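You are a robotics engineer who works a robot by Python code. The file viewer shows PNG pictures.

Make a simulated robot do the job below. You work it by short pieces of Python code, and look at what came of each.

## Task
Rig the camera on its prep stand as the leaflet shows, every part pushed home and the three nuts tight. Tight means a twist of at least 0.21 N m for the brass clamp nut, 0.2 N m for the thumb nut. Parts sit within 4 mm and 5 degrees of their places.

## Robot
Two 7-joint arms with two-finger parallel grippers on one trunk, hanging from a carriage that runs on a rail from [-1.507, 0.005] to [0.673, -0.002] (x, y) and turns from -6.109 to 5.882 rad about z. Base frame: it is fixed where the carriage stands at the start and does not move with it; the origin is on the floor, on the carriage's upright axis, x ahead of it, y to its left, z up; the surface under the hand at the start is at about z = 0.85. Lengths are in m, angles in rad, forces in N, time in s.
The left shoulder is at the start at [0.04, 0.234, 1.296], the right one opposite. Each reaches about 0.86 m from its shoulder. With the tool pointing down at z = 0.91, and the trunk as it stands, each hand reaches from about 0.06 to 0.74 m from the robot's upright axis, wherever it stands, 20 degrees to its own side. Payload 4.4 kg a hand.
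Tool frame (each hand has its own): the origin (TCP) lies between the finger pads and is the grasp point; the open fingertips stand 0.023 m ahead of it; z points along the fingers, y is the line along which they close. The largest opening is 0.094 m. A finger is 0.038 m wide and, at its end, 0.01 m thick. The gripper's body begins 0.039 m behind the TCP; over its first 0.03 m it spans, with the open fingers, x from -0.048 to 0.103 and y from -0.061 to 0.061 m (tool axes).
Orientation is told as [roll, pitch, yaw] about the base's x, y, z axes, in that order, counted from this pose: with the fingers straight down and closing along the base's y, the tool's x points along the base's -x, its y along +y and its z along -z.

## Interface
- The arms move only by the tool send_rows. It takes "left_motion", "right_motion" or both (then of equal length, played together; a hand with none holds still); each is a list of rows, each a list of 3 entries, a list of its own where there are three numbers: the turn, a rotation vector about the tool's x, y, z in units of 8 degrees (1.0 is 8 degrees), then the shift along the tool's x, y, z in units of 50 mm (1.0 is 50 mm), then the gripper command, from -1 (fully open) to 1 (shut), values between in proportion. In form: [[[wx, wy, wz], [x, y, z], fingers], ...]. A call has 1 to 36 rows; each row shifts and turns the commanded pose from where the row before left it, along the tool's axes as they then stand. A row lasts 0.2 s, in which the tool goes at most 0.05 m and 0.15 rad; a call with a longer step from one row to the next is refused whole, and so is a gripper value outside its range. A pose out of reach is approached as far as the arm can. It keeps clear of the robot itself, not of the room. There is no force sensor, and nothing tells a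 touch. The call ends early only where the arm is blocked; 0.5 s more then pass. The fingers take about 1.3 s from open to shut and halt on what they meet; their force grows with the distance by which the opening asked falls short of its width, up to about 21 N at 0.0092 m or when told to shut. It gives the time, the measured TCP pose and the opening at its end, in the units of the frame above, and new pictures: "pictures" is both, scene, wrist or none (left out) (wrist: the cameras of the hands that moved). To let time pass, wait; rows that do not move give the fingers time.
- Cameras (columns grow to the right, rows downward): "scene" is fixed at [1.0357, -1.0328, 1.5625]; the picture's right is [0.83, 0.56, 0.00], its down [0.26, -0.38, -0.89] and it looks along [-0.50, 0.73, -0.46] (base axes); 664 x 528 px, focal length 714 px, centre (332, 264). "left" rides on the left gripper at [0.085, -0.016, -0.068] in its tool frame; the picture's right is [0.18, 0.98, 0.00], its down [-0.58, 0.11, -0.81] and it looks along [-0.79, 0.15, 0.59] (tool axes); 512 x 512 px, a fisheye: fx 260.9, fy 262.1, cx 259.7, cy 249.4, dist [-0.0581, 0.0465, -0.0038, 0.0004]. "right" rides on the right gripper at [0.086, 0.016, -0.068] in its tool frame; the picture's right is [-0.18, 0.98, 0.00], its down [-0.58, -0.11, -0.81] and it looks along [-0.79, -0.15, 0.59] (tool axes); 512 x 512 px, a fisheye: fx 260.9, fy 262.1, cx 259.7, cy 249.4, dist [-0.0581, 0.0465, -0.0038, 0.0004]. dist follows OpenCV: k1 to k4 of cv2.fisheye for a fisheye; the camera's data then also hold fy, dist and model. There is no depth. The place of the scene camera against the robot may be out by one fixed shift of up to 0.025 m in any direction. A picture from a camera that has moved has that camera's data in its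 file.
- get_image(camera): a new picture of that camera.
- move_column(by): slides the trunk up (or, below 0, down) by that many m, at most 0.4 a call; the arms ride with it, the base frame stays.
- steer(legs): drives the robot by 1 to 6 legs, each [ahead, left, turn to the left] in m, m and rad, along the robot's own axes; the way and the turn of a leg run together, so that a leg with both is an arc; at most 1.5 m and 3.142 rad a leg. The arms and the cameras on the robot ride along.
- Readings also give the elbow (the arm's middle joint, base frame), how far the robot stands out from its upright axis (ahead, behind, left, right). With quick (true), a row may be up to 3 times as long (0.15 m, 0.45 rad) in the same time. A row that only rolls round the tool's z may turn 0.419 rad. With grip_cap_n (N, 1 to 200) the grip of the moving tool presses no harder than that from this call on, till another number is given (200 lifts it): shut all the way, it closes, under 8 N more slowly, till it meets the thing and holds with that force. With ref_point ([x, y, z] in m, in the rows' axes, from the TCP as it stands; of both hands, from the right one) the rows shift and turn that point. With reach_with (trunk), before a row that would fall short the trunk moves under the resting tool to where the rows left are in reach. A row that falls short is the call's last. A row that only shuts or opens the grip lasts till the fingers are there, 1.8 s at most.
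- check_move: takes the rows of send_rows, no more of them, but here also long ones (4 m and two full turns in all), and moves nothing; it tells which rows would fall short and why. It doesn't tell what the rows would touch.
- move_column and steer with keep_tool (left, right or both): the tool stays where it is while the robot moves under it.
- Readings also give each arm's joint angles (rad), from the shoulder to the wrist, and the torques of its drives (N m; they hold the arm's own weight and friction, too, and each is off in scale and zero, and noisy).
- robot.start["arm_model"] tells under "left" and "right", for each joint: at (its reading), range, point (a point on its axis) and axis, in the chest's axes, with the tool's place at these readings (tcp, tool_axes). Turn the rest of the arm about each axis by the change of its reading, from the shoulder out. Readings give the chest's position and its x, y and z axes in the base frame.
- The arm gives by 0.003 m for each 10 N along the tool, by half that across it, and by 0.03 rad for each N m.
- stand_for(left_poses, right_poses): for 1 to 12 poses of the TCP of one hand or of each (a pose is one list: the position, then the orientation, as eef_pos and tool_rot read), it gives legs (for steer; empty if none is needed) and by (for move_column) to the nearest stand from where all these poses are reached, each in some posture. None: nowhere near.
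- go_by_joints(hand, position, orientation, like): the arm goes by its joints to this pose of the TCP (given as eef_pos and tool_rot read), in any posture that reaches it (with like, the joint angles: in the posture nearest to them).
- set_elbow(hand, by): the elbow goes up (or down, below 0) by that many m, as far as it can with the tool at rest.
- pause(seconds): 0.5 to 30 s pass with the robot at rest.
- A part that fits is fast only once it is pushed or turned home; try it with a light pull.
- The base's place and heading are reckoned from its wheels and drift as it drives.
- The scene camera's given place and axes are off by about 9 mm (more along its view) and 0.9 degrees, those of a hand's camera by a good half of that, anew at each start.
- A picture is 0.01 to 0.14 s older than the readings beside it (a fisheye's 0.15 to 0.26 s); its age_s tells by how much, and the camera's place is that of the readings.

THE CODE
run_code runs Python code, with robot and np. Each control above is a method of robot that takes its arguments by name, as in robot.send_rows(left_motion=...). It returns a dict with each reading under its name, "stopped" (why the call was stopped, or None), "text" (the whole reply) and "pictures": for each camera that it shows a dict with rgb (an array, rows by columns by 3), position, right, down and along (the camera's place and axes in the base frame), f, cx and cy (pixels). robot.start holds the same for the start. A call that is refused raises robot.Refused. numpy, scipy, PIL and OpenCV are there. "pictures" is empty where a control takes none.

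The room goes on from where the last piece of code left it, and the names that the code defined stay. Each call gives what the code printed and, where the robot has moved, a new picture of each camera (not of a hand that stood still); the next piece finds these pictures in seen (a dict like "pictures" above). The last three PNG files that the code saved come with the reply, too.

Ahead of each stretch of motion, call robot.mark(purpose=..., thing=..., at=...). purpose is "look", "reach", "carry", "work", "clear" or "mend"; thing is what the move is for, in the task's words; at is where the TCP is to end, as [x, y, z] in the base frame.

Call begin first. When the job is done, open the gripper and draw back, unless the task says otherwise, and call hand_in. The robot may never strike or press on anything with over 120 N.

Request:
begin()

```text
The code runs in /workdir/runs/start0.
clock: 0.0
left_eef_pos: [0.4456, 0.0533, 1.2297]
left_tool_rot: [0.0, -0.002, -0.002]
left_finger_gap: 0.0941
left_joint angles: [1.506, 0.417, -1.218, 1.923, 1.628, -1.897, 1.506]
left_joint torques: [20.32, 1.08, 11.65, -0.95, -0.04, 0.19, -0.04]
left_elbow: [0.3935, 0.3617, 1.2836]
right_eef_pos: [0.3798, -0.2996, 1.1694]
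right_tool_rot: [0.0, -0.001, -0.001]
right_finger_gap: 0.0941
right_joint angles: [0.967, 1.07, -0.724, 2.292, -1.588, 1.977, -2.044]
right_joint torques: [13.34, 7.06, 7.1, 0.04, 0.06, -0.04, 0.01]
right_elbow: [0.2165, -0.5531, 1.2034]
trunk travel left (down, up): [-0.433, 0.337]
robot x, y, heading: [-0.0011, -0.0022, 0.001]
stands out: [0.493, 0.094, 0.43, 0.633]
chest position: [0.0011, 0.0003, 1.2952]
chest axes: [[1.0, 0.0, 0.0], [0.0, 1.0, 0.0], [0.0, 0.0, 1.0]]
at 0 s; pictures: scene, right, left
```

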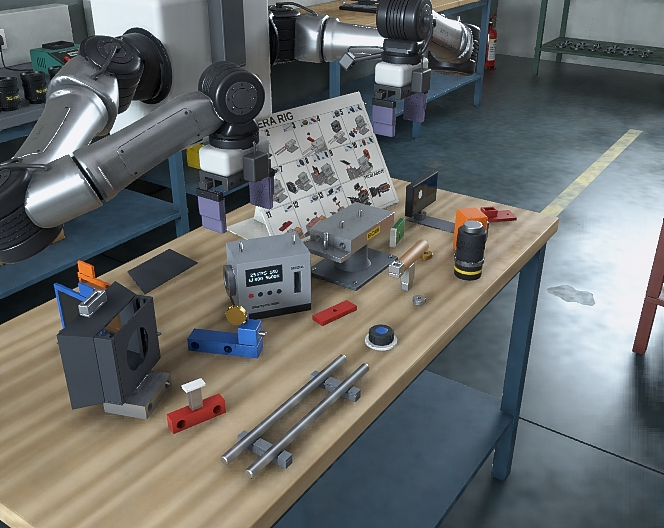

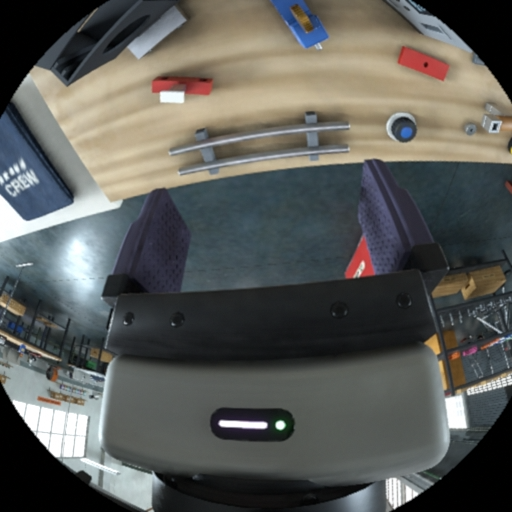

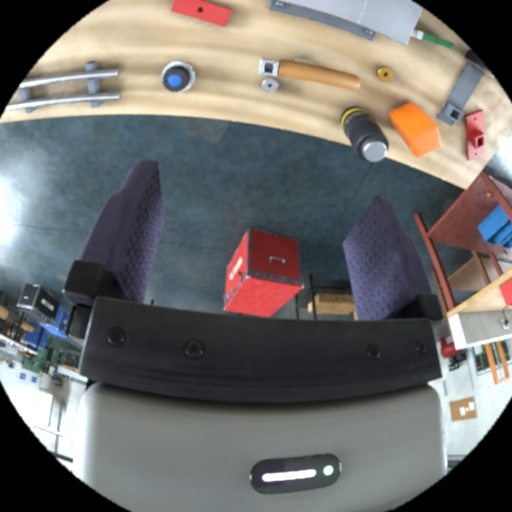

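```python
import numpy as np, cv2, json
from PIL import Image
s=robot.start
print(s.keys())
print(s['text'])
print(s['arm_model'])
for k,p in s['pictures'].items():
    print(k,{a:(b if a!='rgb' else b.shape) for a,b in p.items()})
    Image.fromarray(p['rgb']).save(f'start_{k}.png')
def crop(img,x0,y0,x1,y1,sc,name):
    im=Image.fromarray(img[y0:y1,x0:x1]).resize((int((x1-x0)*sc),int((y1-y0)*sc)),Image.LANCZOS)
    im.save(name)
sc=s['pictures']['scene']['rgb']
crop(sc,220,80,420,260,6,'a.png')
crop(sc,200,160,560,370,4,'b.png')
crop(sc,40,240,400,500,4,'c.png')
print([m for m in dir(robot) if not m.startswith('_')])
```

```text
dict_keys(['stopped', 'text', 'clock', 'left_eef_pos', 'left_tool_rot', 'left_finger_gap', 'left_joint angles', 'left_joint torques', 'left_elbow', 'right_eef_pos', 'right_tool_rot', 'right_finger_gap', 'right_joint angles', 'right_joint torques', 'right_elbow', 'trunk travel left (down, up)', 'robot x, y, heading', 'stands out', 'chest position', 'chest axes', 'pictures', 'arm_model'])
clock: 0.0
left_eef_pos: [0.4456, 0.0533, 1.2297]
left_tool_rot: [0.0, -0.002, -0.002]
left_finger_gap: 0.0941
left_joint angles: [1.506, 0.417, -1.218, 1.923, 1.628, -1.897, 1.506]
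left_joint torques: [20.32, 1.08, 11.65, -0.95, -0.04, 0.19, -0.04]
left_elbow: [0.3935, 0.3617, 1.2836]
right_eef_pos: [0.3798, -0.2996, 1.1694]
right_tool_rot: [0.0, -0.001, -0.001]
right_finger_gap: 0.0941
right_joint angles: [0.967, 1.07, -0.724, 2.292, -1.588, 1.977, -2.044]
right_joint torques: [13.34, 7.06, 7.1, 0.04, 0.06, -0.04, 0.01]
right_elbow: [0.2165, -0.5531, 1.2034]
trunk travel left (down, up): [-0.433, 0.337]
robot x, y, heading: [-0.0011, -0.0022, 0.001]
stands out: [0.493, 0.094, 0.43, 0.633]
chest position: [0.0011, 0.0003, 1.2952]
chest axes: [[1.0, 0.0, 0.0], [0.0, 1.0, 0.0], [0.0, 0.0, 1.0]]
{'left': {'at': [1.50552, 0.41731, -1.21772, 1.9237, 1.62874, -1.8977, 1.50535], 'range': [[-1.15192, 2.96706], [-0.40143, 2.56563], [-2.56563, 2.56563], [0.03491, 2.51327], [-2.86234, 2.86234], [-2.00713, 2.00713], [-3.00197, 3.00197]], 'point': [[0.04, 0.1614, 0.0], [0.04, 0.2344, 0.0], [0.1425, 0.2799, -0.0067], [0.3942, 0.3593, -0.0123], [0.4318, 0.2635, 0.0229], [0.4455, 0.0543, 0.0939], [0.4455, 0.0543, 0.0389]], 'axis': [[0.0, -1.0, 0.0], [0.0652, 0.0, 0.9979], [-0.9122, -0.4053, 0.0596], [0.0787, -0.3161, -0.9455], [-0.0619, 0.945, -0.3211], [-0.9979, -0.0654, 0.0], [0.0, 0.0, 1.0]], 'slides': [False, False, False, False, False, False, False], 'tcp': [0.4455, 0.0543, -0.0681], 'tool_axes': [[-1.0, 0.0, 0.0], [0.0, 1.0, 0.0], [0.0, 0.0, -1.0]]}, 'right': {'at': [0.96639, 1.07024, -0.72361, 2.29162, -1.5879, 1.97711, -2.04378], 'range': [[-1.15192, 2.96706], [-0.40143, 2.56563], [-2.56563, 2.56563], [0.03491, 2.51327], [-2.86234, 2.86234], [-2.00713, 2.00713], [-3.00197, 3.00197]], 'point': [[0.04, -0.1614, 0.0], [0.04, -0.2343, 0.0], [0.0844, -0.3329, -0.0306], [0.2162, -0.553, -0.0932], [0.2877, -0.4818, -0.0525], [0.3803, -0.3008, 0.035], [0.3803, -0.3008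, -0.02]], 'axis': [[0.0, -1.0, 0.0], [-0.5683, 0.0, -0.8228], [0.3949, -0.8773, -0.2728], [-0.1647, -0.3597, 0.9184], [0.4183, 0.8178, 0.3953], [-0.8903, 0.4554, 0.0], [0.0, 0.0, -1.0]], 'slides': [False, False, False, False, False, False, False], 'tcp': [0.3803, -0.3008, -0.127], 'tool_axes': [[-1.0, -0.0001, 0.0], [-0.0001, 1.0, 0.0], [0.0, 0.0, -1.0]]}}
scene {'position': array([ 1.0357, -1.0328,  1.5625]), 'right': array([0.8266, 0.5628, 0.    ]), 'down': array([ 0.2611, -0.3834, -0.8859]), 'along': array([-0.4986,  0.7323, -0.4639]), 'f': 714.1, 'cx': 332.0, 'cy': 264.0, 'age_s': 0.112, 'rgb': (528, 664, 3)}
right {'position': array([ 0.2952, -0.2851,  1.2377]), 'right': array([ 1.845e-01,  9.828e-01, -4.000e-04]), 'down': array([ 0.5808, -0.1088,  0.8067]), 'along': array([ 0.7928, -0.1491, -0.5909]), 'f': 260.9, 'cx': 259.7, 'cy': 249.4, 'fy': 262.1, 'dist': array([-0.0581,  0.0465, -0.0038,  0.0004]), 'model': 'fisheye', 'age_s': 0.196, 'rgb': (512, 512, 3)}
left {'position': array([0.3612, 0.0388, 1.2967]), 'right': array([-0.1846,  0.9828, -0.0013]), 'down': array([0.5818, 0.1104, 0.8058]), 'along': array([ 0.7921,  0.148 , -0.5922]), 'f': 260.9, 'cx': 259.7, 'cy': 249.4, 'fy': 262.1, 'dist': array([-0.0581,  0.0465, -0.0038,  0.0004]), 'model': 'fisheye', 'age_s': 0.247, 'rgb': (512, 512, 3)}
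['Refused', 'start']
at 0 s; pictures: a.png, b.png, c.png
```

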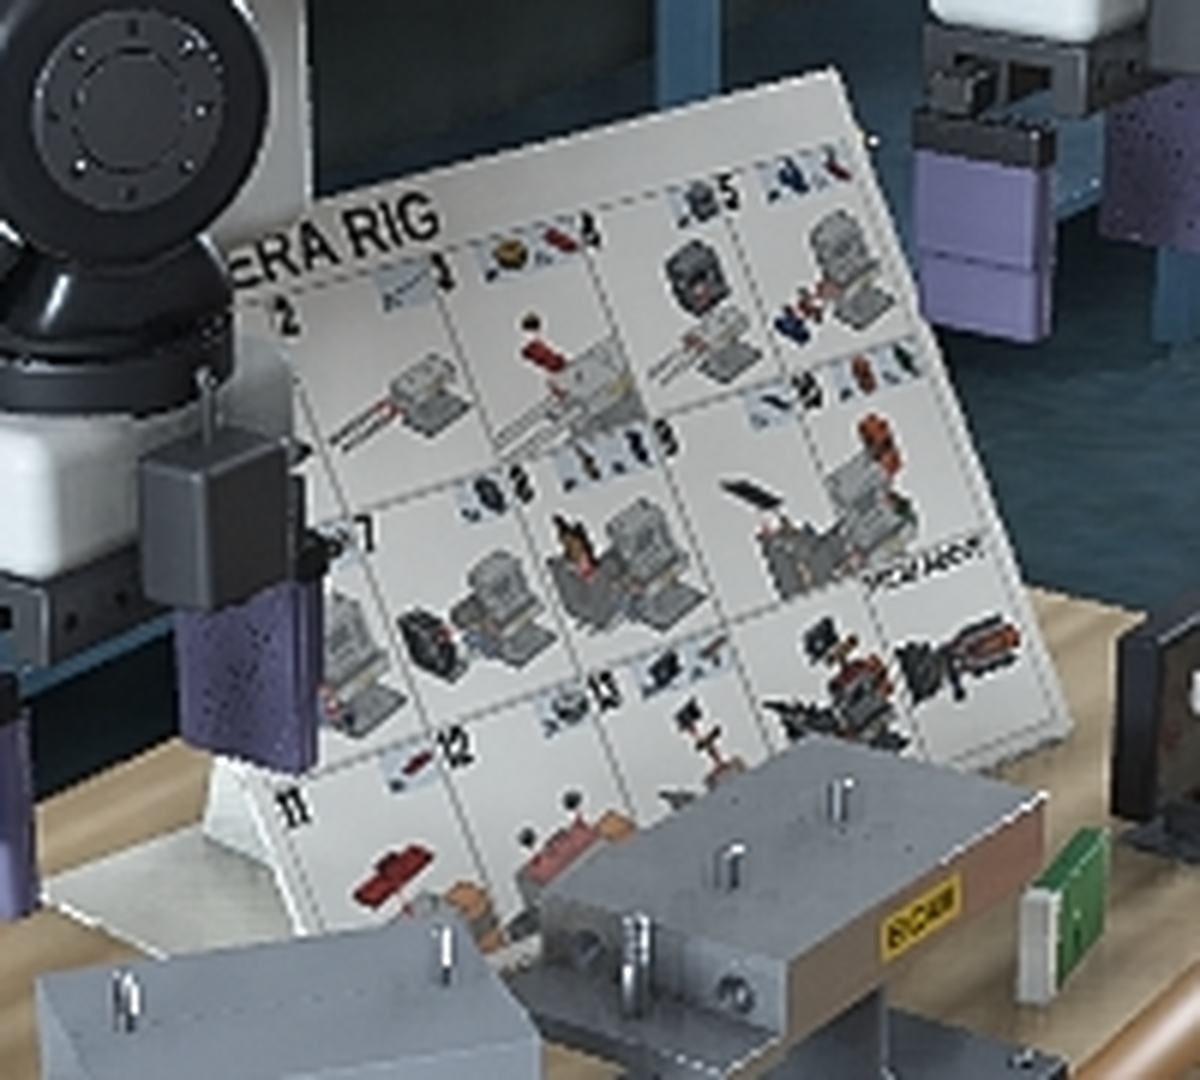

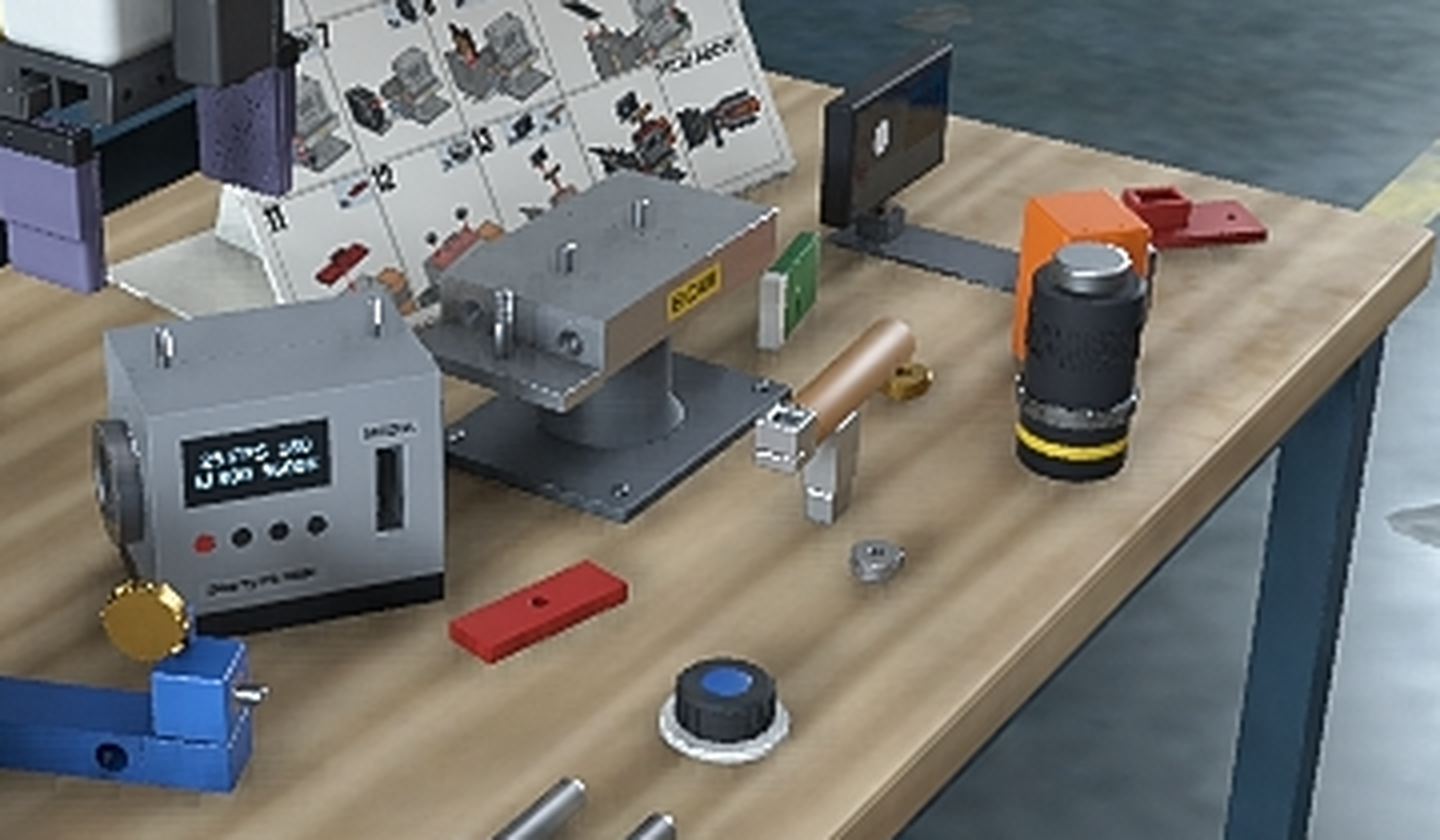

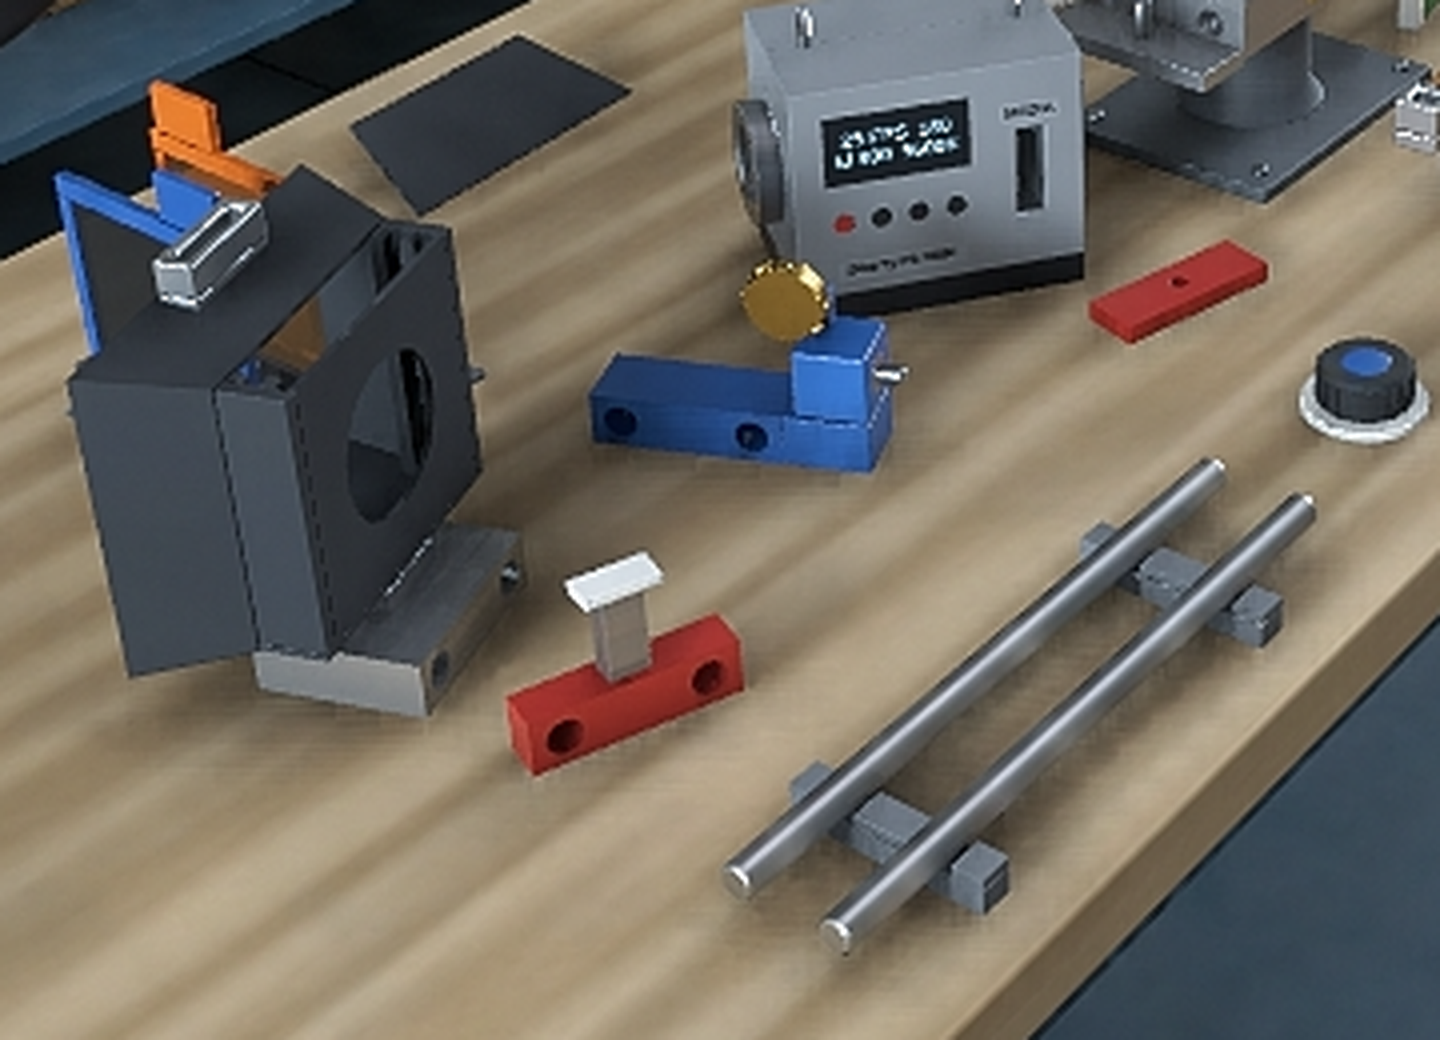

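```python
lib = r'''
import numpy as np, cv2, pickle, time
from PIL import Image, ImageDraw
from scipy.spatial.transform import Rotation as Rot
from scipy.optimize import least_squares
np.set_printoptions(precision=4, suppress=True, linewidth=160)
R0=np.diag([-1.,1.,-1.])
def A(*x): return np.array(x,float)
def unit(v): v=np.asarray(v,float); return v/np.linalg.norm(v)
def rpy2R(r): return Rot.from_euler('xyz',r).as_matrix()@R0
def R2rpy(R): return Rot.from_matrix(R@R0.T).as_euler('xyz')
def Rx(d): return Rot.from_euler('x',d,degrees=True).as_matrix()
def Ry(d): return Rot.from_euler('y',d,degrees=True).as_matrix()
def Rz(d): return Rot.from_euler('z',d,degrees=True).as_matrix()
def camR(p):
    M=np.array([p['right'],p['down'],p['along']],float).T
    u,_,vt=np.linalg.svd(M); return u@vt
def proj(p,X):
    X=np.asarray(X,float); one=X.ndim==1; X=np.atleast_2d(X)
    c=(X-p['position'])@camR(p)
    if p.get('model')=='fisheye':
        r=np.hypot(c[:,0],c[:,1]); th=np.arctan2(r,c[:,2]); k=p['dist']
        td=th*(1+k[0]*th**2+k[1]*th**4+k[2]*th**6+k[3]*th**8)
        s=td/np.maximum(r,1e-12)
        uv=np.stack([p['cx']+p['f']*c[:,0]*s,p['cy']+p['fy']*c[:,1]*s],1)
    else:
        uv=np.stack([p['cx']+p['f']*c[:,0]/c[:,2],p['cy']+p.get('fy',p['f'])*c[:,1]/c[:,2]],1)
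    return uv[0] if one else uv
def ray(p,uv):
    uv=np.asarray(uv,float); one=uv.ndim==1; uv=np.atleast_2d(uv)
    x=(uv[:,0]-p['cx'])/p['f']; y=(uv[:,1]-p['cy'])/p.get('fy',p['f'])
    if p.get('model')=='fisheye':
        td=np.hypot(x,y); th=td.copy(); k=p['dist']
        for _ in range(12):
            f=th*(1+k[0]*th**2+k[1]*th**4+k[2]*th**6+k[3]*th**8)-td
            df=1+3*k[0]*th**2+5*k[1]*th**4+7*k[2]*th**6+9*k[3]*th**8
            th=th-f/df
        s=np.sin(th)/np.maximum(td,1e-12)
        d=np.stack([x*s,y*s,np.cos(th)],1)
    else:
        d=np.stack([x,y,np.ones_like(x)],1); d/=np.linalg.norm(d,axis=1)[:,None]
    d=d@camR(p).T
    return d[0] if one else d
def onplane(p,uv,z=0.85,n=(0,0,1)):
    d=ray(p,uv); n=np.asarray(n,float); t=(z-p['position']@n)/(d@n)
    return p['position']+(d.T*t).T
def tri(obs):
    M=np.zeros((3,3)); b=np.zeros(3)
    for p,uv in obs:
        d=ray(p,uv); P=np.eye(3)-np.outer(d,d); M+=P; b+=P@p['position']
    X=np.linalg.solve(M,b)
    r=least_squares(lambda X:np.concatenate([proj(p,X)-np.asarray(uv) for p,uv in obs]),X)
    return r.x, r.fun
def virt(p,target,fov=30,size=900,up=(0,0,1),h=None):
    """pinhole re-view of picture p towards a target point"""
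    z=unit(np.asarray(target,float)-p['position']); up=np.asarray(up,float)
    x=unit(np.cross(z,up)); y=np.cross(z,x); h=h or size
    f=size/2/np.tan(np.radians(fov/2))
    v=dict(position=p['position'].copy(),right=x,down=y,along=z,f=f,cx=(size-1)/2,cy=(h-1)/2)
    uu,vv=np.meshgrid(np.arange(size),np.arange(h))
    d=ray(v,np.stack([uu.ravel(),vv.ravel()],1))
    m=proj(p,p['position']+d).reshape(h,size,2).astype(np.float32)
    v['rgb']=np.clip(cv2.remap(p['rgb'].astype(np.float32),m[...,0],m[...,1],cv2.INTER_CUBIC),0,255).astype(np.uint8)
    return v
def ortho(p,O,U,V,ur,vr,res):
    us=np.arange(ur[0],ur[1],res); vs=np.arange(vr[0],vr[1],res)
    uu,vv=np.meshgrid(us,vs)
    X=np.asarray(O)+uu.reshape(-1,1)*np.asarray(U)+vv.reshape(-1,1)*np.asarray(V)
    m=proj(p,X).reshape(len(vs),len(us),2).astype(np.float32)
    return np.clip(cv2.remap(p['rgb'].astype(np.float32),m[...,0],m[...,1],cv2.INTER_CUBIC),0,255).astype(np.uint8)
def save(img,name): Image.fromarray(np.clip(img,0,255).astype(np.uint8)).save(name)
def gam(img,g): return (255*(np.clip(img,0,255)/255.)**g)
def zoom(p,x0,y0,x1,y1,sc,name=None,pts=None,lines=None,g=1.0,step=10):
    img=gam(p['rgb'].astype(np.float32),g).astype(np.float32)
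    W=int((x1-x0)*sc); H=int((y1-y0)*sc)
    uu,vv=np.meshgrid(x0+np.arange(W)/sc,y0+np.arange(H)/sc)
    im=Image.fromarray(np.clip(cv2.remap(img,uu.astype(np.float32),vv.astype(np.float32),cv2.INTER_CUBIC),0,255).astype(np.uint8))
    d=ImageDraw.Draw(im)
    if step:
        for u in range(int(np.ceil(x0/step)*step),int(x1),step):
            d.line([((u-x0)*sc,0),((u-x0)*sc,8)],fill=(255,255,0)); d.text(((u-x0)*sc+2,8),str(u),fill=(255,255,0))
        for v in range(int(np.ceil(y0/step)*step),int(y1),step):
            d.line([(0,(v-y0)*sc),(8,(v-y0)*sc)],fill=(255,255,0)); d.text((10,(v-y0)*sc-5),str(v),fill=(255,255,0))
    if pts is not None:
        for q in np.atleast_2d(proj(p,np.asarray(pts))):
            a,b=(q[0]-x0)*sc,(q[1]-y0)*sc
            d.line([(a-5,b),(a+5,b)],fill=(255,0,255)); d.line([(a,b-5),(a,b+5)],fill=(255,0,255))
    if lines is not None:
        for L in lines:
            L=np.asarray(L,float)
            P=np.concatenate([np.linspace(L[i],L[i+1],6) for i in range(len(L)-1)])
            q=proj(p,P); d.line([((a-x0)*sc,(b-y0)*sc) for a,b in q],fill=(0,255,0),width=1)
    if name: im.save(name)
    return np.array(im)
'''
open('lib.py','w').write(lib); exec(lib)
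def avg(cam,n=8):
    ps=[robot.get_image(camera=cam)['pictures'][cam] for _ in range(n)]
    p=dict(ps[-1]); p['rgb']=np.mean([q['rgb'].astype(np.float32) for q in ps],0); return p
r=robot.get_image(camera='scene'); print(r['text'])
P={}
P['s0']=avg('scene',12); P['l0']=avg('left',8); P['r0']=avg('right',8)
S=P['s0']
for n,uv in dict(leafTR=(359,91),leafBR=(398,201),stand=(356,290),rod1=(224,460),rod2=(249,474),rod1b=(344,357),rod2b=(366,365),knob=(380,343),lens=(467,275),cam=(280,313),matte=(120,410),sup=(197,424),ff=(225,353),flag=(162,270),clamp=(334,313),tablecorner=(558,217)).items():
    print(n,onplane(S,uv,0.85))
zoom(P['l0'],0,0,512,200,3,'a.png',step=20)
zoom(P['r0'],0,0,512,240,3,'b.png',step=20)
zoom(S,220,80,420,260,6,'c.png')
```

```text
taken
leafTR [-0.481   1.3868  0.85  ]
leafBR [0.2133 0.4784 0.85  ]
stand [0.3732 0.026  0.85  ]
rod1 [ 0.4795 -0.4867  0.85  ]
rod2 [ 0.5263 -0.4878  0.85  ]
rod1b [ 0.4813 -0.1819  0.85  ]
rod2b [ 0.525  -0.1804  0.85  ]
knob [ 0.5105 -0.11    0.85  ]
lens [0.5309 0.2098 0.85  ]
cam [ 0.3012 -0.1297  0.85  ]
matte [ 0.2728 -0.4951  0.85  ]
sup [ 0.3942 -0.452   0.85  ]
ff [ 0.3038 -0.2882  0.85  ]
flag [-0.0122 -0.1332  0.85  ]
clamp [ 0.3861 -0.0719  0.85  ]
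tablecorner [0.5892 0.6109 0.85  ]
at 0 s; pictures: a.png, b.png, c.png
```

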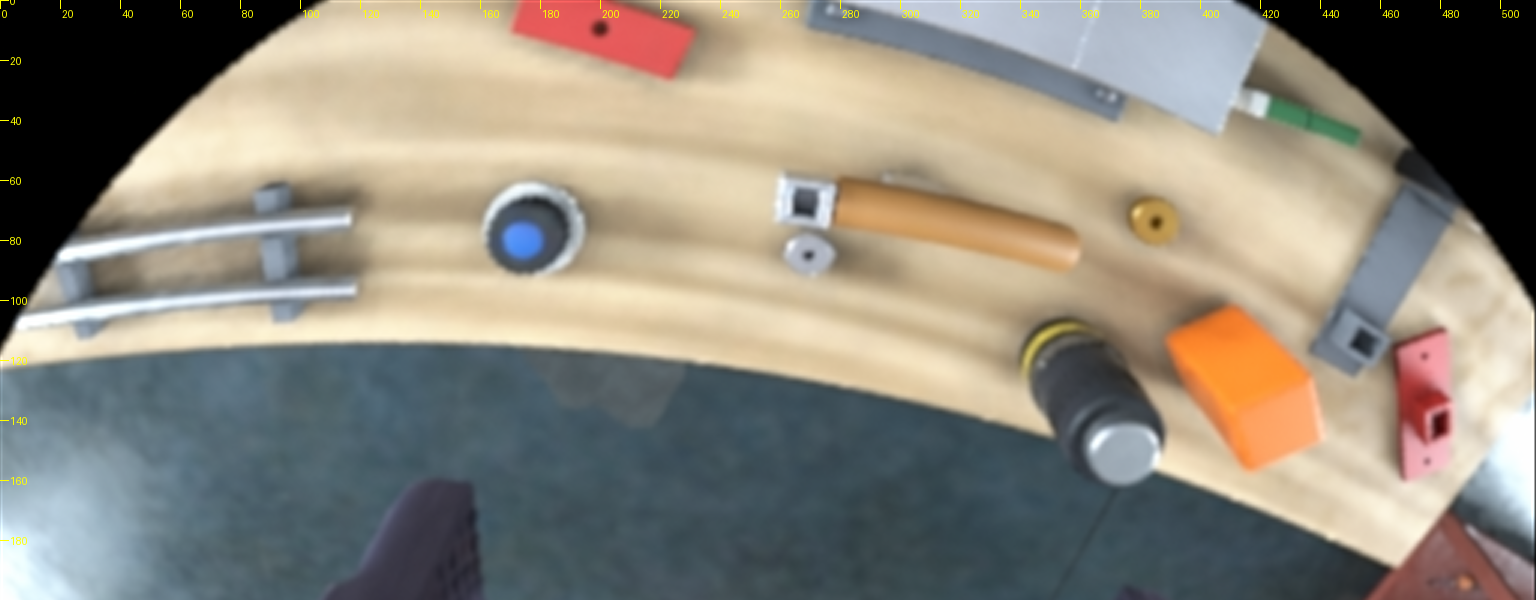

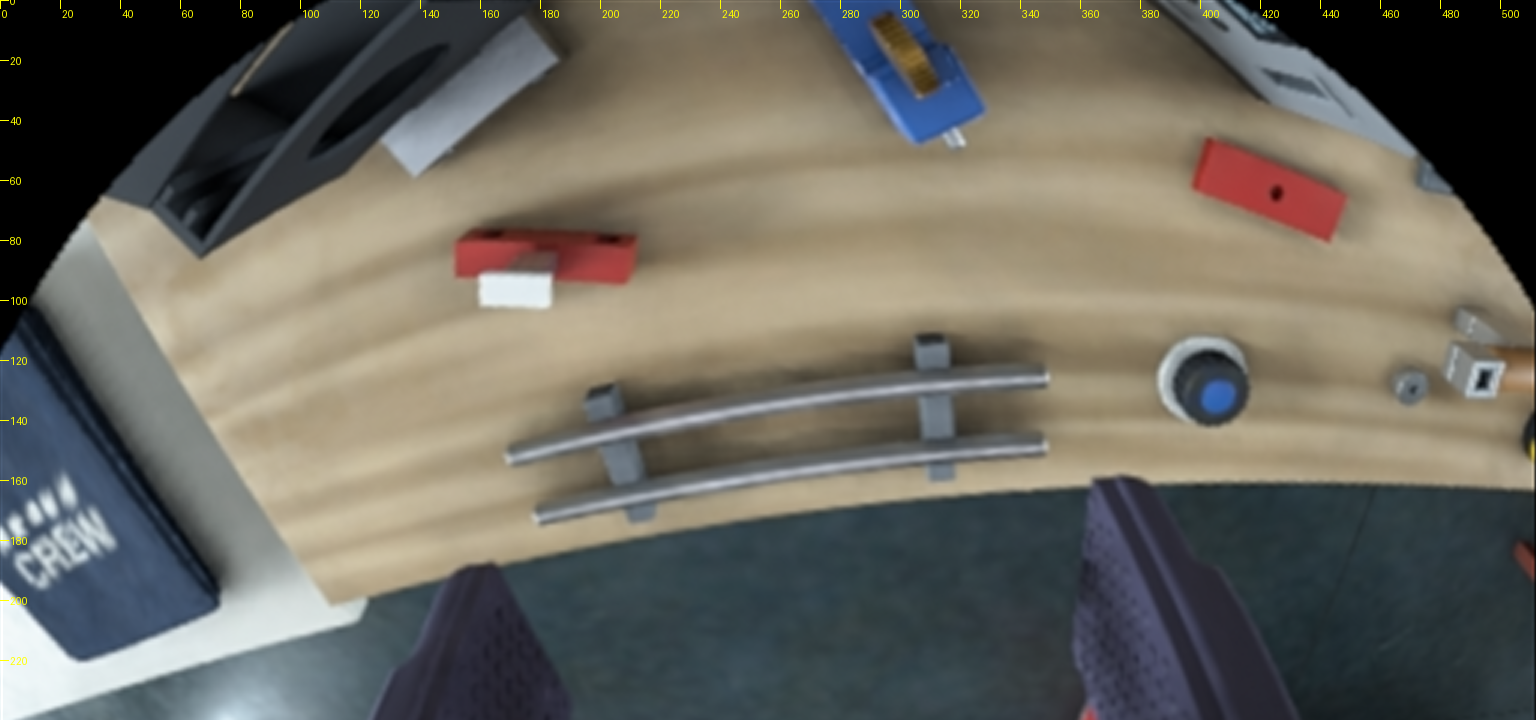

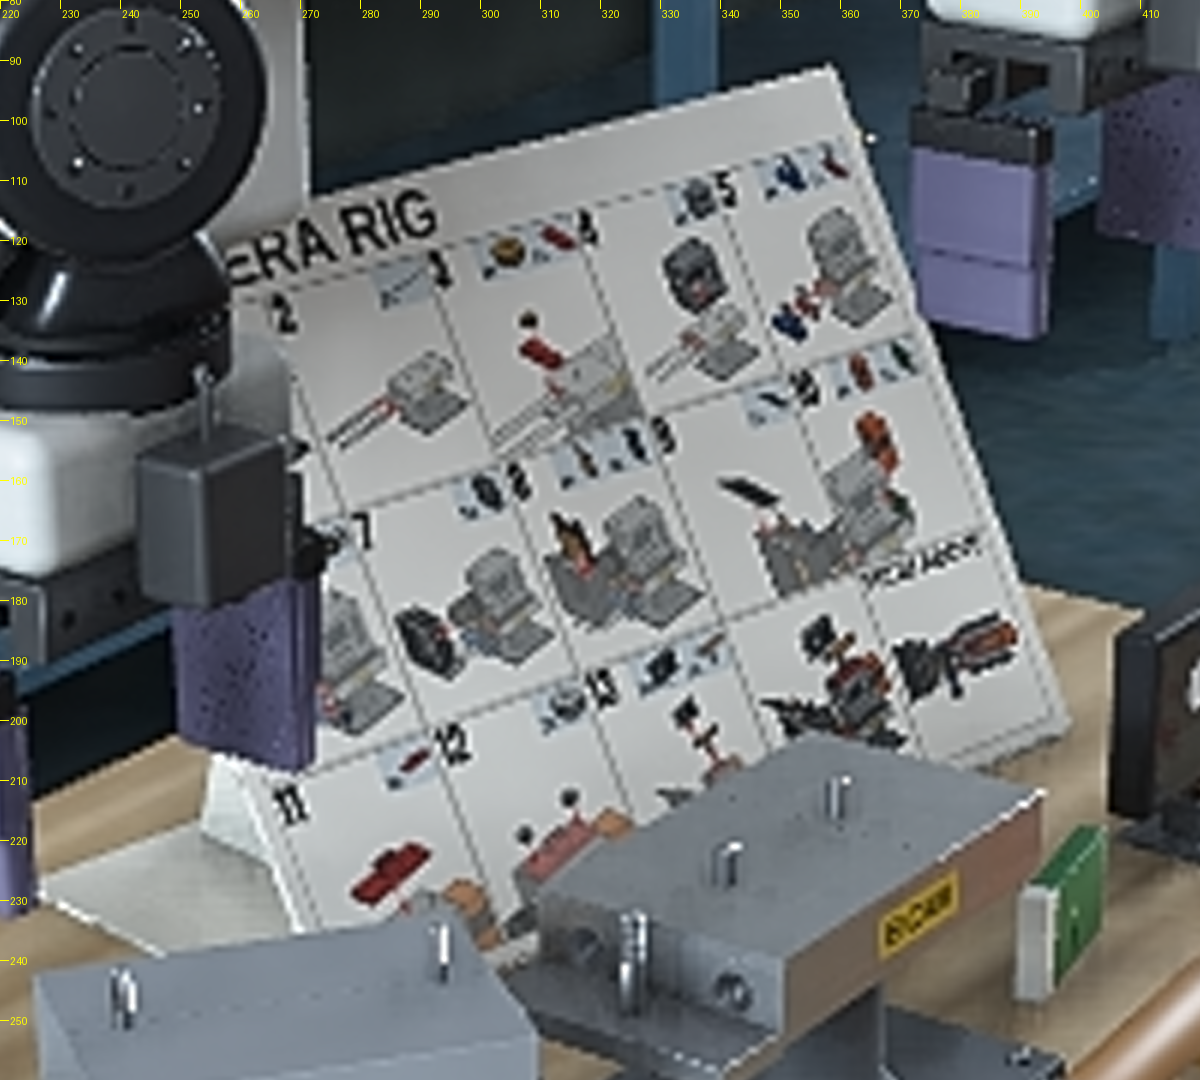

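```python
def px(a,b): return (220+a/6,80+b/6)
# grid corners (col,row) on the leaflet, in the zoomed picture
G={(2,0):px(430,252),(3,0):px(580,212),(4,0):px(718,175),(5,0):px(852,140),(1,1):px(342,513),(3,1):px(655,418),(5,1):px(920,330),(1,2):px(420,728),(3,2):px(722,622),(4,2):px(858,575),(5,2):px(985,525),(0,2):px(255,785),(5,3):px(1052,718),(4,3):px(925,770)}
def leaf(x):
    O=A(x[0],x[1],x[6]); U=Rz(x[2])@A(1,0,0); N=Rz(x[2])@A(0,1,0)
    V=-(np.cos(np.radians(x[3]))*A(0,0,1)+np.sin(np.radians(x[3]))*N)
    return O,U,V
def res(x):
    O,U,V=leaf(x)
    r=[proj(S,O+U*(c-5)*x[4]+V*(rw-3)*x[5])-np.array(uv) for (c,rw),uv in G.items()]
    return np.concatenate(r+[[1000*(x[6]-0.862)]])
f=least_squares(res,[0.2,0.47,65,25,0.08,0.08,0.86]); print(f.x,np.abs(f.fun).max())
O,U,V=leaf(f.x); cw,ch=f.x[4:6]
LO=O-U*5*cw-V*3*ch
print('TL',LO,'BR',O,'BL',O-U*5*cw,'centre',LO+U*2.5*cw+V*1.5*ch,'normal',np.cross(V,U))
save(ortho(S,LO,U,V,(-0.02,5*cw+0.02),(-0.05,3*ch+0.02),0.0003),'a.png')
zoom(S,270,190,530,320,6,'b.png')
```

```text
[ 0.2169  0.4571 78.3397 28.3953  0.0794  0.0855  0.862 ] 0.941353465745749
TL [0.0171 0.0927 1.0876] BR [0.2169 0.4571 0.862 ] BL [0.1366 0.068  0.862 ] centre [0.117  0.2749 0.9748] normal [ 0.8615 -0.1778  0.4756]
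at 0 s; pictures: a.png, b.png
```

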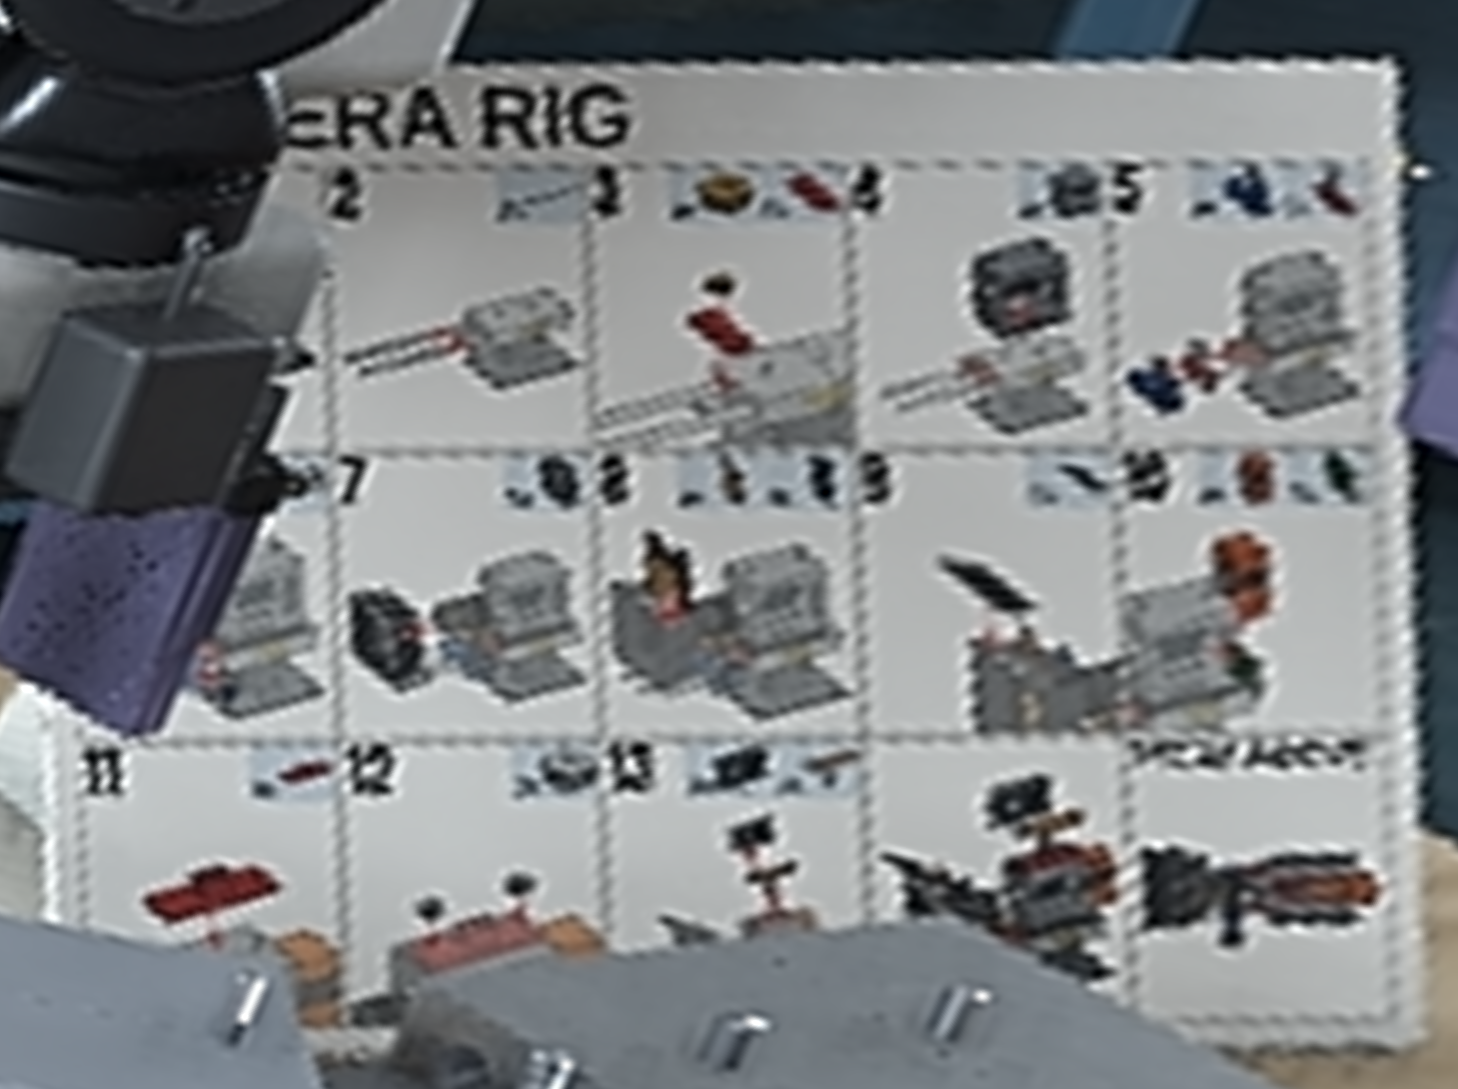

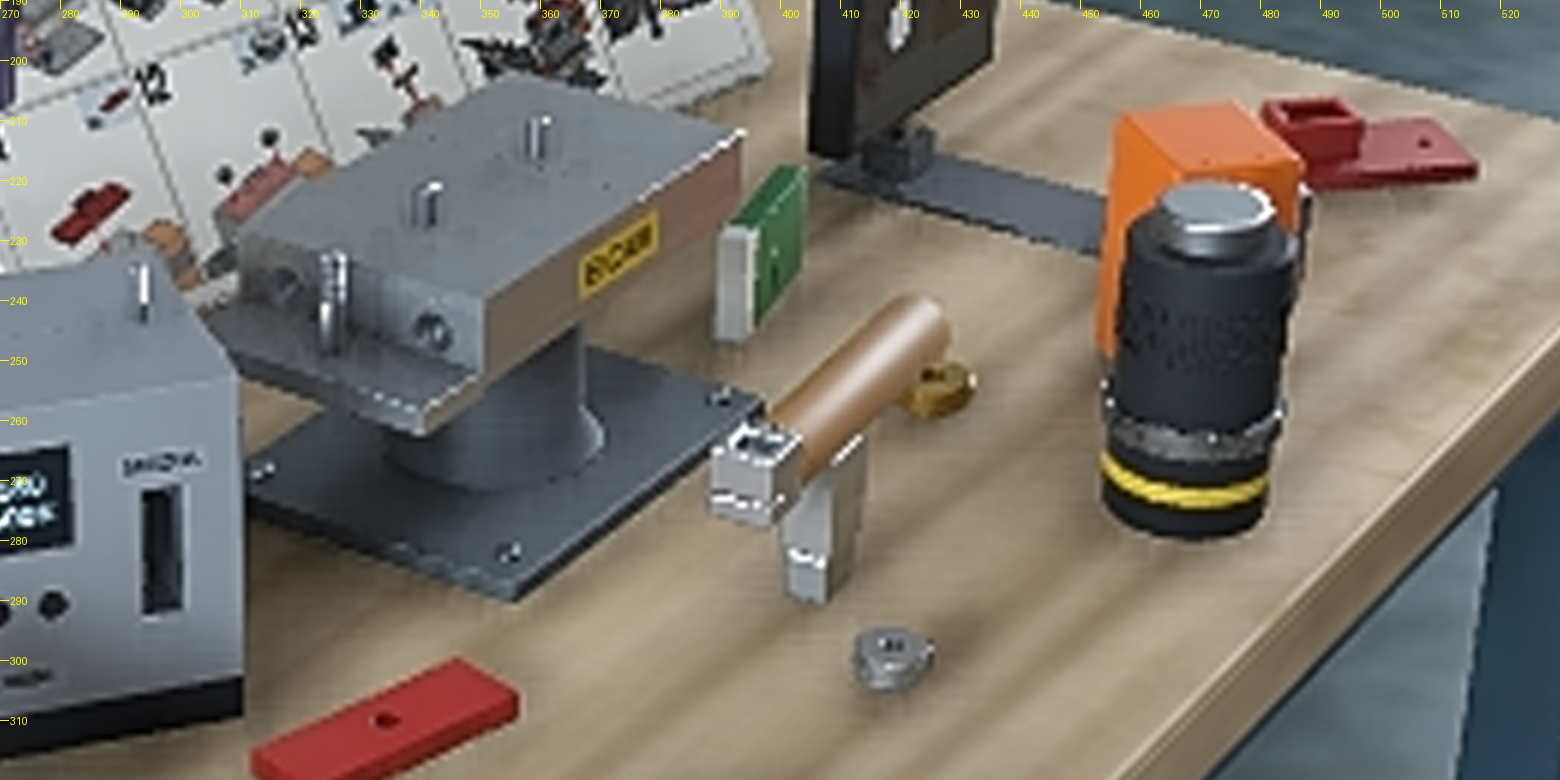

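```python
lib2 = r'''
from scipy.spatial.transform import Slerp
AM=robot.start['arm_model']
ST={k:v for k,v in robot.start.items() if k not in('pictures','arm_model')}
LOG=[]
def upd(r):
    for k,v in r.items():
        if k not in('pictures',): ST[k]=v
    LOG.append({k:v for k,v in r.items() if k!='pictures'})
def pose(h): return np.array(ST[h+'_eef_pos'],float), rpy2R(ST[h+'_tool_rot'])
def fk(h,q,chest=None):
    m=AM[h]; R=np.eye(3); t=np.zeros(3); pts=[]; axs=[]
    for i in range(7):
        a=unit(m['axis'][i]); p=np.array(m['point'][i])
        pts.append(R@p+t); axs.append(R@a)
        Ri=Rot.from_rotvec(a*(q[i]-m['at'][i])).as_matrix()
        t=R@(p-Ri@p)+t; R=R@Ri
    cp,cR=chest if chest is not None else (np.array(ST['chest position']),np.array(ST['chest axes']).T)
    T=np.array(m['tool_axes']).T
    return cp+cR@(R@np.array(m['tcp'])+t), cR@R@T, cp+np.array(pts)@cR.T, np.array(axs)@cR.T
def ik(h,p,R,q0=None,chest=None,w=0.01):
    q0=np.array(ST[h+'_joint angles'] if q0 is None else q0,float); rg=np.array(AM[h]['range'])
    def f(q,w):
        a,B,_,_=fk(h,q,chest)
        return np.concatenate([(a-p)*3,Rot.from_matrix(B@R.T).as_rotvec(),w*(q-q0)])
    r=least_squares(f,np.clip(q0,rg[:,0]+.031,rg[:,1]-.031),bounds=(rg[:,0]+.03,rg[:,1]-.03),args=(w,),max_nfev=60)
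    return r.x,np.linalg.norm(r.fun[:6])
CAM0={}
for h in('left','right'):
    p,R=pose(h); c=robot.start['pictures'][h]
    CAM0[h]=(R.T@(c['position']-p),R.T@camR(c))
CAM={h:(CAM0[h][0].copy(),CAM0[h][1].copy()) for h in CAM0}
CMD={h:[*pose(h),-1.0] for h in('left','right')}
def g_of(w): return float(np.clip(1-2*w/0.094,-1,1))
def path(h,wps,v=0.04,wv=0.13,start=None):
    """wps: list of (p,R,g[,v]) ; None keeps the value. Gives list of (p,R,g)."""
    p0,R0_,g0=start or CMD[h]; out=[]
    for wp in wps:
        p1=p0 if wp[0] is None else np.asarray(wp[0],float); R1=R0_ if wp[1] is None else wp[1]
        g1=g0 if len(wp)<3 or wp[2] is None else wp[2]; vv=wp[3] if len(wp)>3 else v
        rv=Rot.from_matrix(R0_.T@R1).as_rotvec(); ang=np.linalg.norm(rv)
        n=max(1,int(np.ceil(np.linalg.norm(p1-p0)/vv-1e-6)),int(np.ceil(ang/wv-1e-6)))
        for i in range(1,n+1):
            out.append((p0+(p1-p0)*i/n,R0_@Rot.from_rotvec(rv*i/n).as_matrix(),g1))
        p0,R0_,g0=p1,R1,g1
    return out
def spline(h,wps,v=0.04,wv=0.13,start=None,n=None,rad=0.06):
    """flowing path: corners are rounded, even speed"""
    d=path(h,wps,v=v/20,wv=wv/20,start=start); s0=start or CMD[h]
    d=[tuple(s0)]+d
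    Pp=np.array([a[0] for a in d]); k=int(rad/(v/20)/2); N=len(d)
    Ps=np.array([Pp[i-min(k,i,N-1-i):i+min(k,i,N-1-i)+1].mean(0) for i in range(N)])
    n=n or max(1,int(np.ceil((N-1)/20)))
    idx=np.round(np.linspace(0,N-1,n+1)).astype(int)[1:]
    return [(Ps[i],d[i][1],d[i][2]) for i in idx]
def torows(h,ps,start=None):
    p0,R0_,_=start or CMD[h]; rows=[]
    for p,R,g in ps:
        rv=Rot.from_matrix(R0_.T@R).as_rotvec()
        rows.append([[float(a) for a in rv/np.radians(8)],[float(a) for a in R0_.T@(p-p0)/0.05],float(g)]); p0,R0_=p,R
    return rows
def show(hs=('left','right')):
    for h in hs:
        p,R=pose(h); e=p-CMD[h][0]; er=Rot.from_matrix(R@CMD[h][1].T).as_rotvec()
        print(h,'pos',p,'err mm',np.round(e*1000,1),'deg',np.round(np.degrees(er),2),'gap',ST[h+'_finger_gap'],'\n   q',ST[h+'_joint angles'],'tau',ST[h+'_joint torques'],'elbow',ST[h+'_elbow'])
def run(left=None,right=None,quiet=False,**kw):
    d={h:list(ps) for h,ps in(('left',left),('right',right)) if ps}
    n=max(len(ps) for ps in d.values())
    for h in d: d[h]+= [d[h][-1]]*(n-len(d[h]))
    for i in range(0,n,36):
        a={h+'_motion':torows(h,d[h][i:i+36]) for h in d}
        r=robot.send_rows(**a,**kw); upd(r)
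        for h in d: CMD[h]=list(d[h][i:i+36][-1])
        if r['stopped']:
            print('STOPPED',r['stopped']); print(r['text']); break
    if not quiet: print('t',ST['clock'],'chest',ST['chest position']); show(tuple(d))
    return r
def check(left=None,right=None):
    d={h:list(ps) for h,ps in(('left',left),('right',right)) if ps}
    n=max(len(ps) for ps in d.values())
    for h in d: d[h]+= [d[h][-1]]*(n-len(d[h]))
    if n>36:
        idx=np.round(np.linspace(0,n-1,37)).astype(int)[1:]; d={h:[d[h][i] for i in idx] for h in d}
    r=robot.check_move(**{h+'_motion':torows(h,d[h]) for h in d}); print(r['text']); return r
def snap(name,cam,n=6):
    p=avg(cam,n); p['cam']=cam; p['st']=dict(ST)
    if cam!='scene':
        p['nom']=(p['position'].copy(),camR(p))
        Rt=p['nom'][1]@CAM0[cam][1].T; p['tool']=(p['position']-Rt@CAM0[cam][0],Rt)
        recam(p)
    P[name]=p; return p
def recam(p):
    t,Rt=p.get('tool2',p['tool']); c=CAM[p['cam']]; M=Rt@c[1]
    p['position']=t+Rt@c[0]; p['right'],p['down'],p['along']=M.T
def vcam(h,t,Rt):
    p={k:v for k,v in robot.start['pictures'][h].items()}; p['cam']=h; p['tool']=(np.asarray(t,float),Rt); recam(p); return p
def simq(h,ps,q=None,chest=None):
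    q=np.array(ST[h+'_joint angles']) if q is None else q; out=[]
    for p,R,g in ps:
        q,e=ik(h,p,R,q,chest); out.append((q,e))
    return out
'''
open('lib2.py','w').write(lib2); exec(lib2)
for k,h in(('l0','left'),('r0','right')):
    p=P[k]; p['cam']=h; p['nom']=(p['position'].copy(),camR(p)); p['tool']=pose(h)
print(CAM0)
LC=LO+U*2.5*cw+V*1.5*ch; LN=np.cross(V,U); LU,LV=U,V
corners=[LO,LO+U*5*cw,LO+U*5*cw+V*3*ch,LO+V*3*ch]
for name,R in dict(A=Rz(168)@Ry(-25)@R0,A2=Rz(168)@Ry(-35)@R0,B=Rz(-12)@Ry(70)@R0,B2=Rz(-12)@Ry(55)@R0).items():
    c=LC+LN*0.22+A(0,0,0.03); t=c-R@CAM['left'][0]
    v=vcam('left',t,R); print(name,'tcp',t,'z',R[:,2],'cam',c,proj(v,corners).round().tolist())
    q,e=ik('left',t,R); print(q,e)
    check(left=path('left',[(t,R,-1)]))
```

```text
{'left': (array([ 0.0842, -0.0147, -0.0672]), array([[ 0.1866, -0.5832, -0.7906],
       [ 0.9824,  0.1115,  0.1496],
       [ 0.0009, -0.8046,  0.5938]])), 'right': (array([ 0.0845,  0.0144, -0.0684]), array([[-0.1836, -0.5817, -0.7924],
       [ 0.983 , -0.1082, -0.1483],
       [ 0.0006, -0.8061,  0.5917]]))}
A tcp [0.201  0.2432 1.0842] z [-0.4134  0.0879 -0.9063] cam [0.3065 0.2358 1.1094] [[390.0, 290.0], [52.0, 254.0], [75.0, 25.0], [427.0, 81.0]]
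[-0.5808  2.5356 -0.286   2.4833  2.5456 -0.5246  2.972 ] 0.4637021123221128
left hand would fall short: row 14, 15, 16, 17, 18, 19, 20, 21, 22, 23 (row 14: joint 3, 7 at its end (1 is at the shoulder); short by 0.005 m and 0.035 rad; the last pose is in reach with the trunk moved by 0.1 m; with reach_with the robot looks for a place from which the rows are in reach)
A2 tcp [0.1983 0.2438 1.1027] z [-0.561   0.1193 -0.8192] cam [0.3065 0.2358 1.1094] [[393.0, 253.0], [56.0, 214.0], [71.0, -19.0], [444.0, 46.0]]
[ 1.9765  0.9937 -2.5356  1.937   2.2381 -1.4246  2.972 ] 0.8769530757997555
left hand would fall short: row 15, 16, 17, 18, 19, 20, 21, 22, 23 (row 15: joint 3, 7 at its end (1 is at the shoulder); short by 0.008 m and 0.052 rad; the last pose is in reach with the trunk moved by 0.1 m; with reach_with the robot looks for a place from which the rows are in reach)
B tcp [0.276  0.2573 1.0073] z [-0.9192  0.1954 -0.342 ] cam [0.3065 0.2358 1.1094] [[45.0, -54.0], [472.0, 26.0], [385.0, 219.0], [69.0, 183.0]]
[ 1.1367  0.855  -1.7142  1.9411  2.1221 -1.9771  1.0237] 0.00012918154257259956
every row is in reach
B2 tcp [0.303  0.2515 1.0019] z [-0.8013  0.1703 -0.5736] cam [0.3065 0.2358 1.1094] [[20.0, -133.0], [517.0, -25.0], [396.0, 164.0], [73.0, 122.0]]
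[ 1.0358  0.8677 -1.4909  1.9733  1.9105 -1.9771  1.0243] 9.054989101164808e-05
every row is in reach
at 0 s; pictures: scene
```

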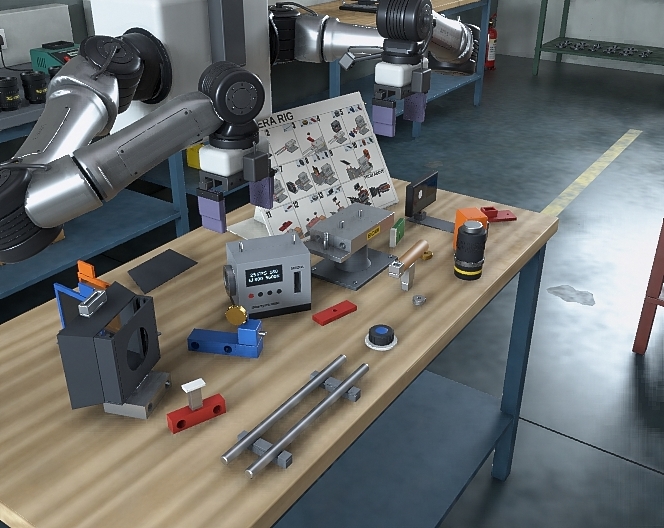

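```python
R1=Rz(-95)@Ry(-10)@R0
for tilt,dist,dz in((-25,0.21,0.03),(-32,0.21,0.02),(-32,0.19,0.0)):
    R2=Rz(-192)@Ry(tilt)@R0
    c=LC+LN*dist+A(0,0,dz); t2=c-R2@CAM['left'][0]
    ps=path('left',[(A(0.36,0.13,1.16),R1,-1),(t2,R2,-1)])
    v=vcam('left',t2,R2); print(t2,proj(v,corners).round().tolist())
    for q,e in simq('left',ps)[::6]+simq('left',ps)[-1:]: print(q,round(e,4))
    check(left=ps)
```

```text
[0.1924 0.245  1.0794] [[394.0, 294.0], [47.0, 257.0], [70.0, 21.0], [432.0, 79.0]]
[ 1.4941  0.4377 -1.2103  1.9667  1.6229 -1.8875  1.3943] 0.0
[ 1.3883  0.5886 -1.175   2.1889  1.584  -1.7991  0.6767] 0.0
[ 1.2725  0.7454 -1.1452  2.3483  1.5841 -1.7053 -0.0986] 0.0
[ 1.1307  0.9225 -1.1286  2.4833  1.7326 -1.6848 -0.8371] 0.0027
[ 0.9552  1.0027 -1.1354  2.4833  1.7576 -1.8364 -1.6157] 0.118
[ 0.8702  1.0197 -1.1284  2.4833  1.7108 -1.9061 -1.8698] 0.163
left hand would fall short: row 21, 22, 23, 24, 25, 26, 27 (row 21: joint 4 at its end (1 is at the shoulder); short by 0.009 m and 0.052 rad; the last pose is in reach with the trunk moved by 0.15 m; with reach_with the robot looks for a place from which the rows are in reach)
[0.1902 0.2455 1.0824] [[395.0, 277.0], [49.0, 238.0], [62.0, -4.0], [447.0, 61.0]]
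[ 1.4941  0.4377 -1.2103  1.9667  1.6229 -1.8875  1.3943] 0.0
[ 1.3883  0.5886 -1.175   2.1889  1.584  -1.7991  0.6767] 0.0
[ 1.2725  0.7454 -1.1452  2.3483  1.5841 -1.7053 -0.0986] 0.0
[ 1.1161  0.9257 -1.1141  2.4634  1.7825 -1.6814 -0.8472] 0.0
[ 0.9509  1.0021 -1.1387  2.4833  1.8436 -1.8479 -1.5868] 0.0789
[ 0.8725  1.01   -1.1406  2.4833  1.8083 -1.9325 -1.8238] 0.1199
left hand would fall short: row 23, 24, 25, 26, 27 (row 23: joint 4 at its end (1 is at the shoulder); short by 0.009 m and 0.052 rad; the last pose is in reach with the trunk moved by 0.1 m; with reach_with the robot looks for a place from which the rows are in reach)
[0.173  0.249  1.0528] [[402.0, 304.0], [36.0, 265.0], [40.0, -1.0], [465.0, 71.0]]
[ 1.4941  0.4377 -1.2103  1.9667  1.6229 -1.8875  1.3943] 0.0
[ 1.3883  0.5886 -1.175   2.1889  1.584  -1.7991  0.6767] 0.0
[ 1.2725  0.7454 -1.1452  2.3483  1.5841 -1.7053 -0.0986] 0.0
[ 1.0901  0.9411 -1.1378  2.4833  1.7427 -1.6601 -0.8521] 0.0007
[ 0.8921  1.0254 -1.1977  2.4833  1.743  -1.806  -1.6301] 0.0974
[ 0.8124  1.0406 -1.2278  2.4833  1.6774 -1.8701 -1.8761] 0.133
left hand would fall short: row 22, 23, 24, 25, 26, 27 (row 22: joint 4 at its end (1 is at the shoulder); short by 0.019 m and 0.122 rad; the last pose is in reach with the trunk moved by 0.1 m; with reach_with the robot looks for a place from which the rows are in reach)
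at 0 s; pictures: scene
```

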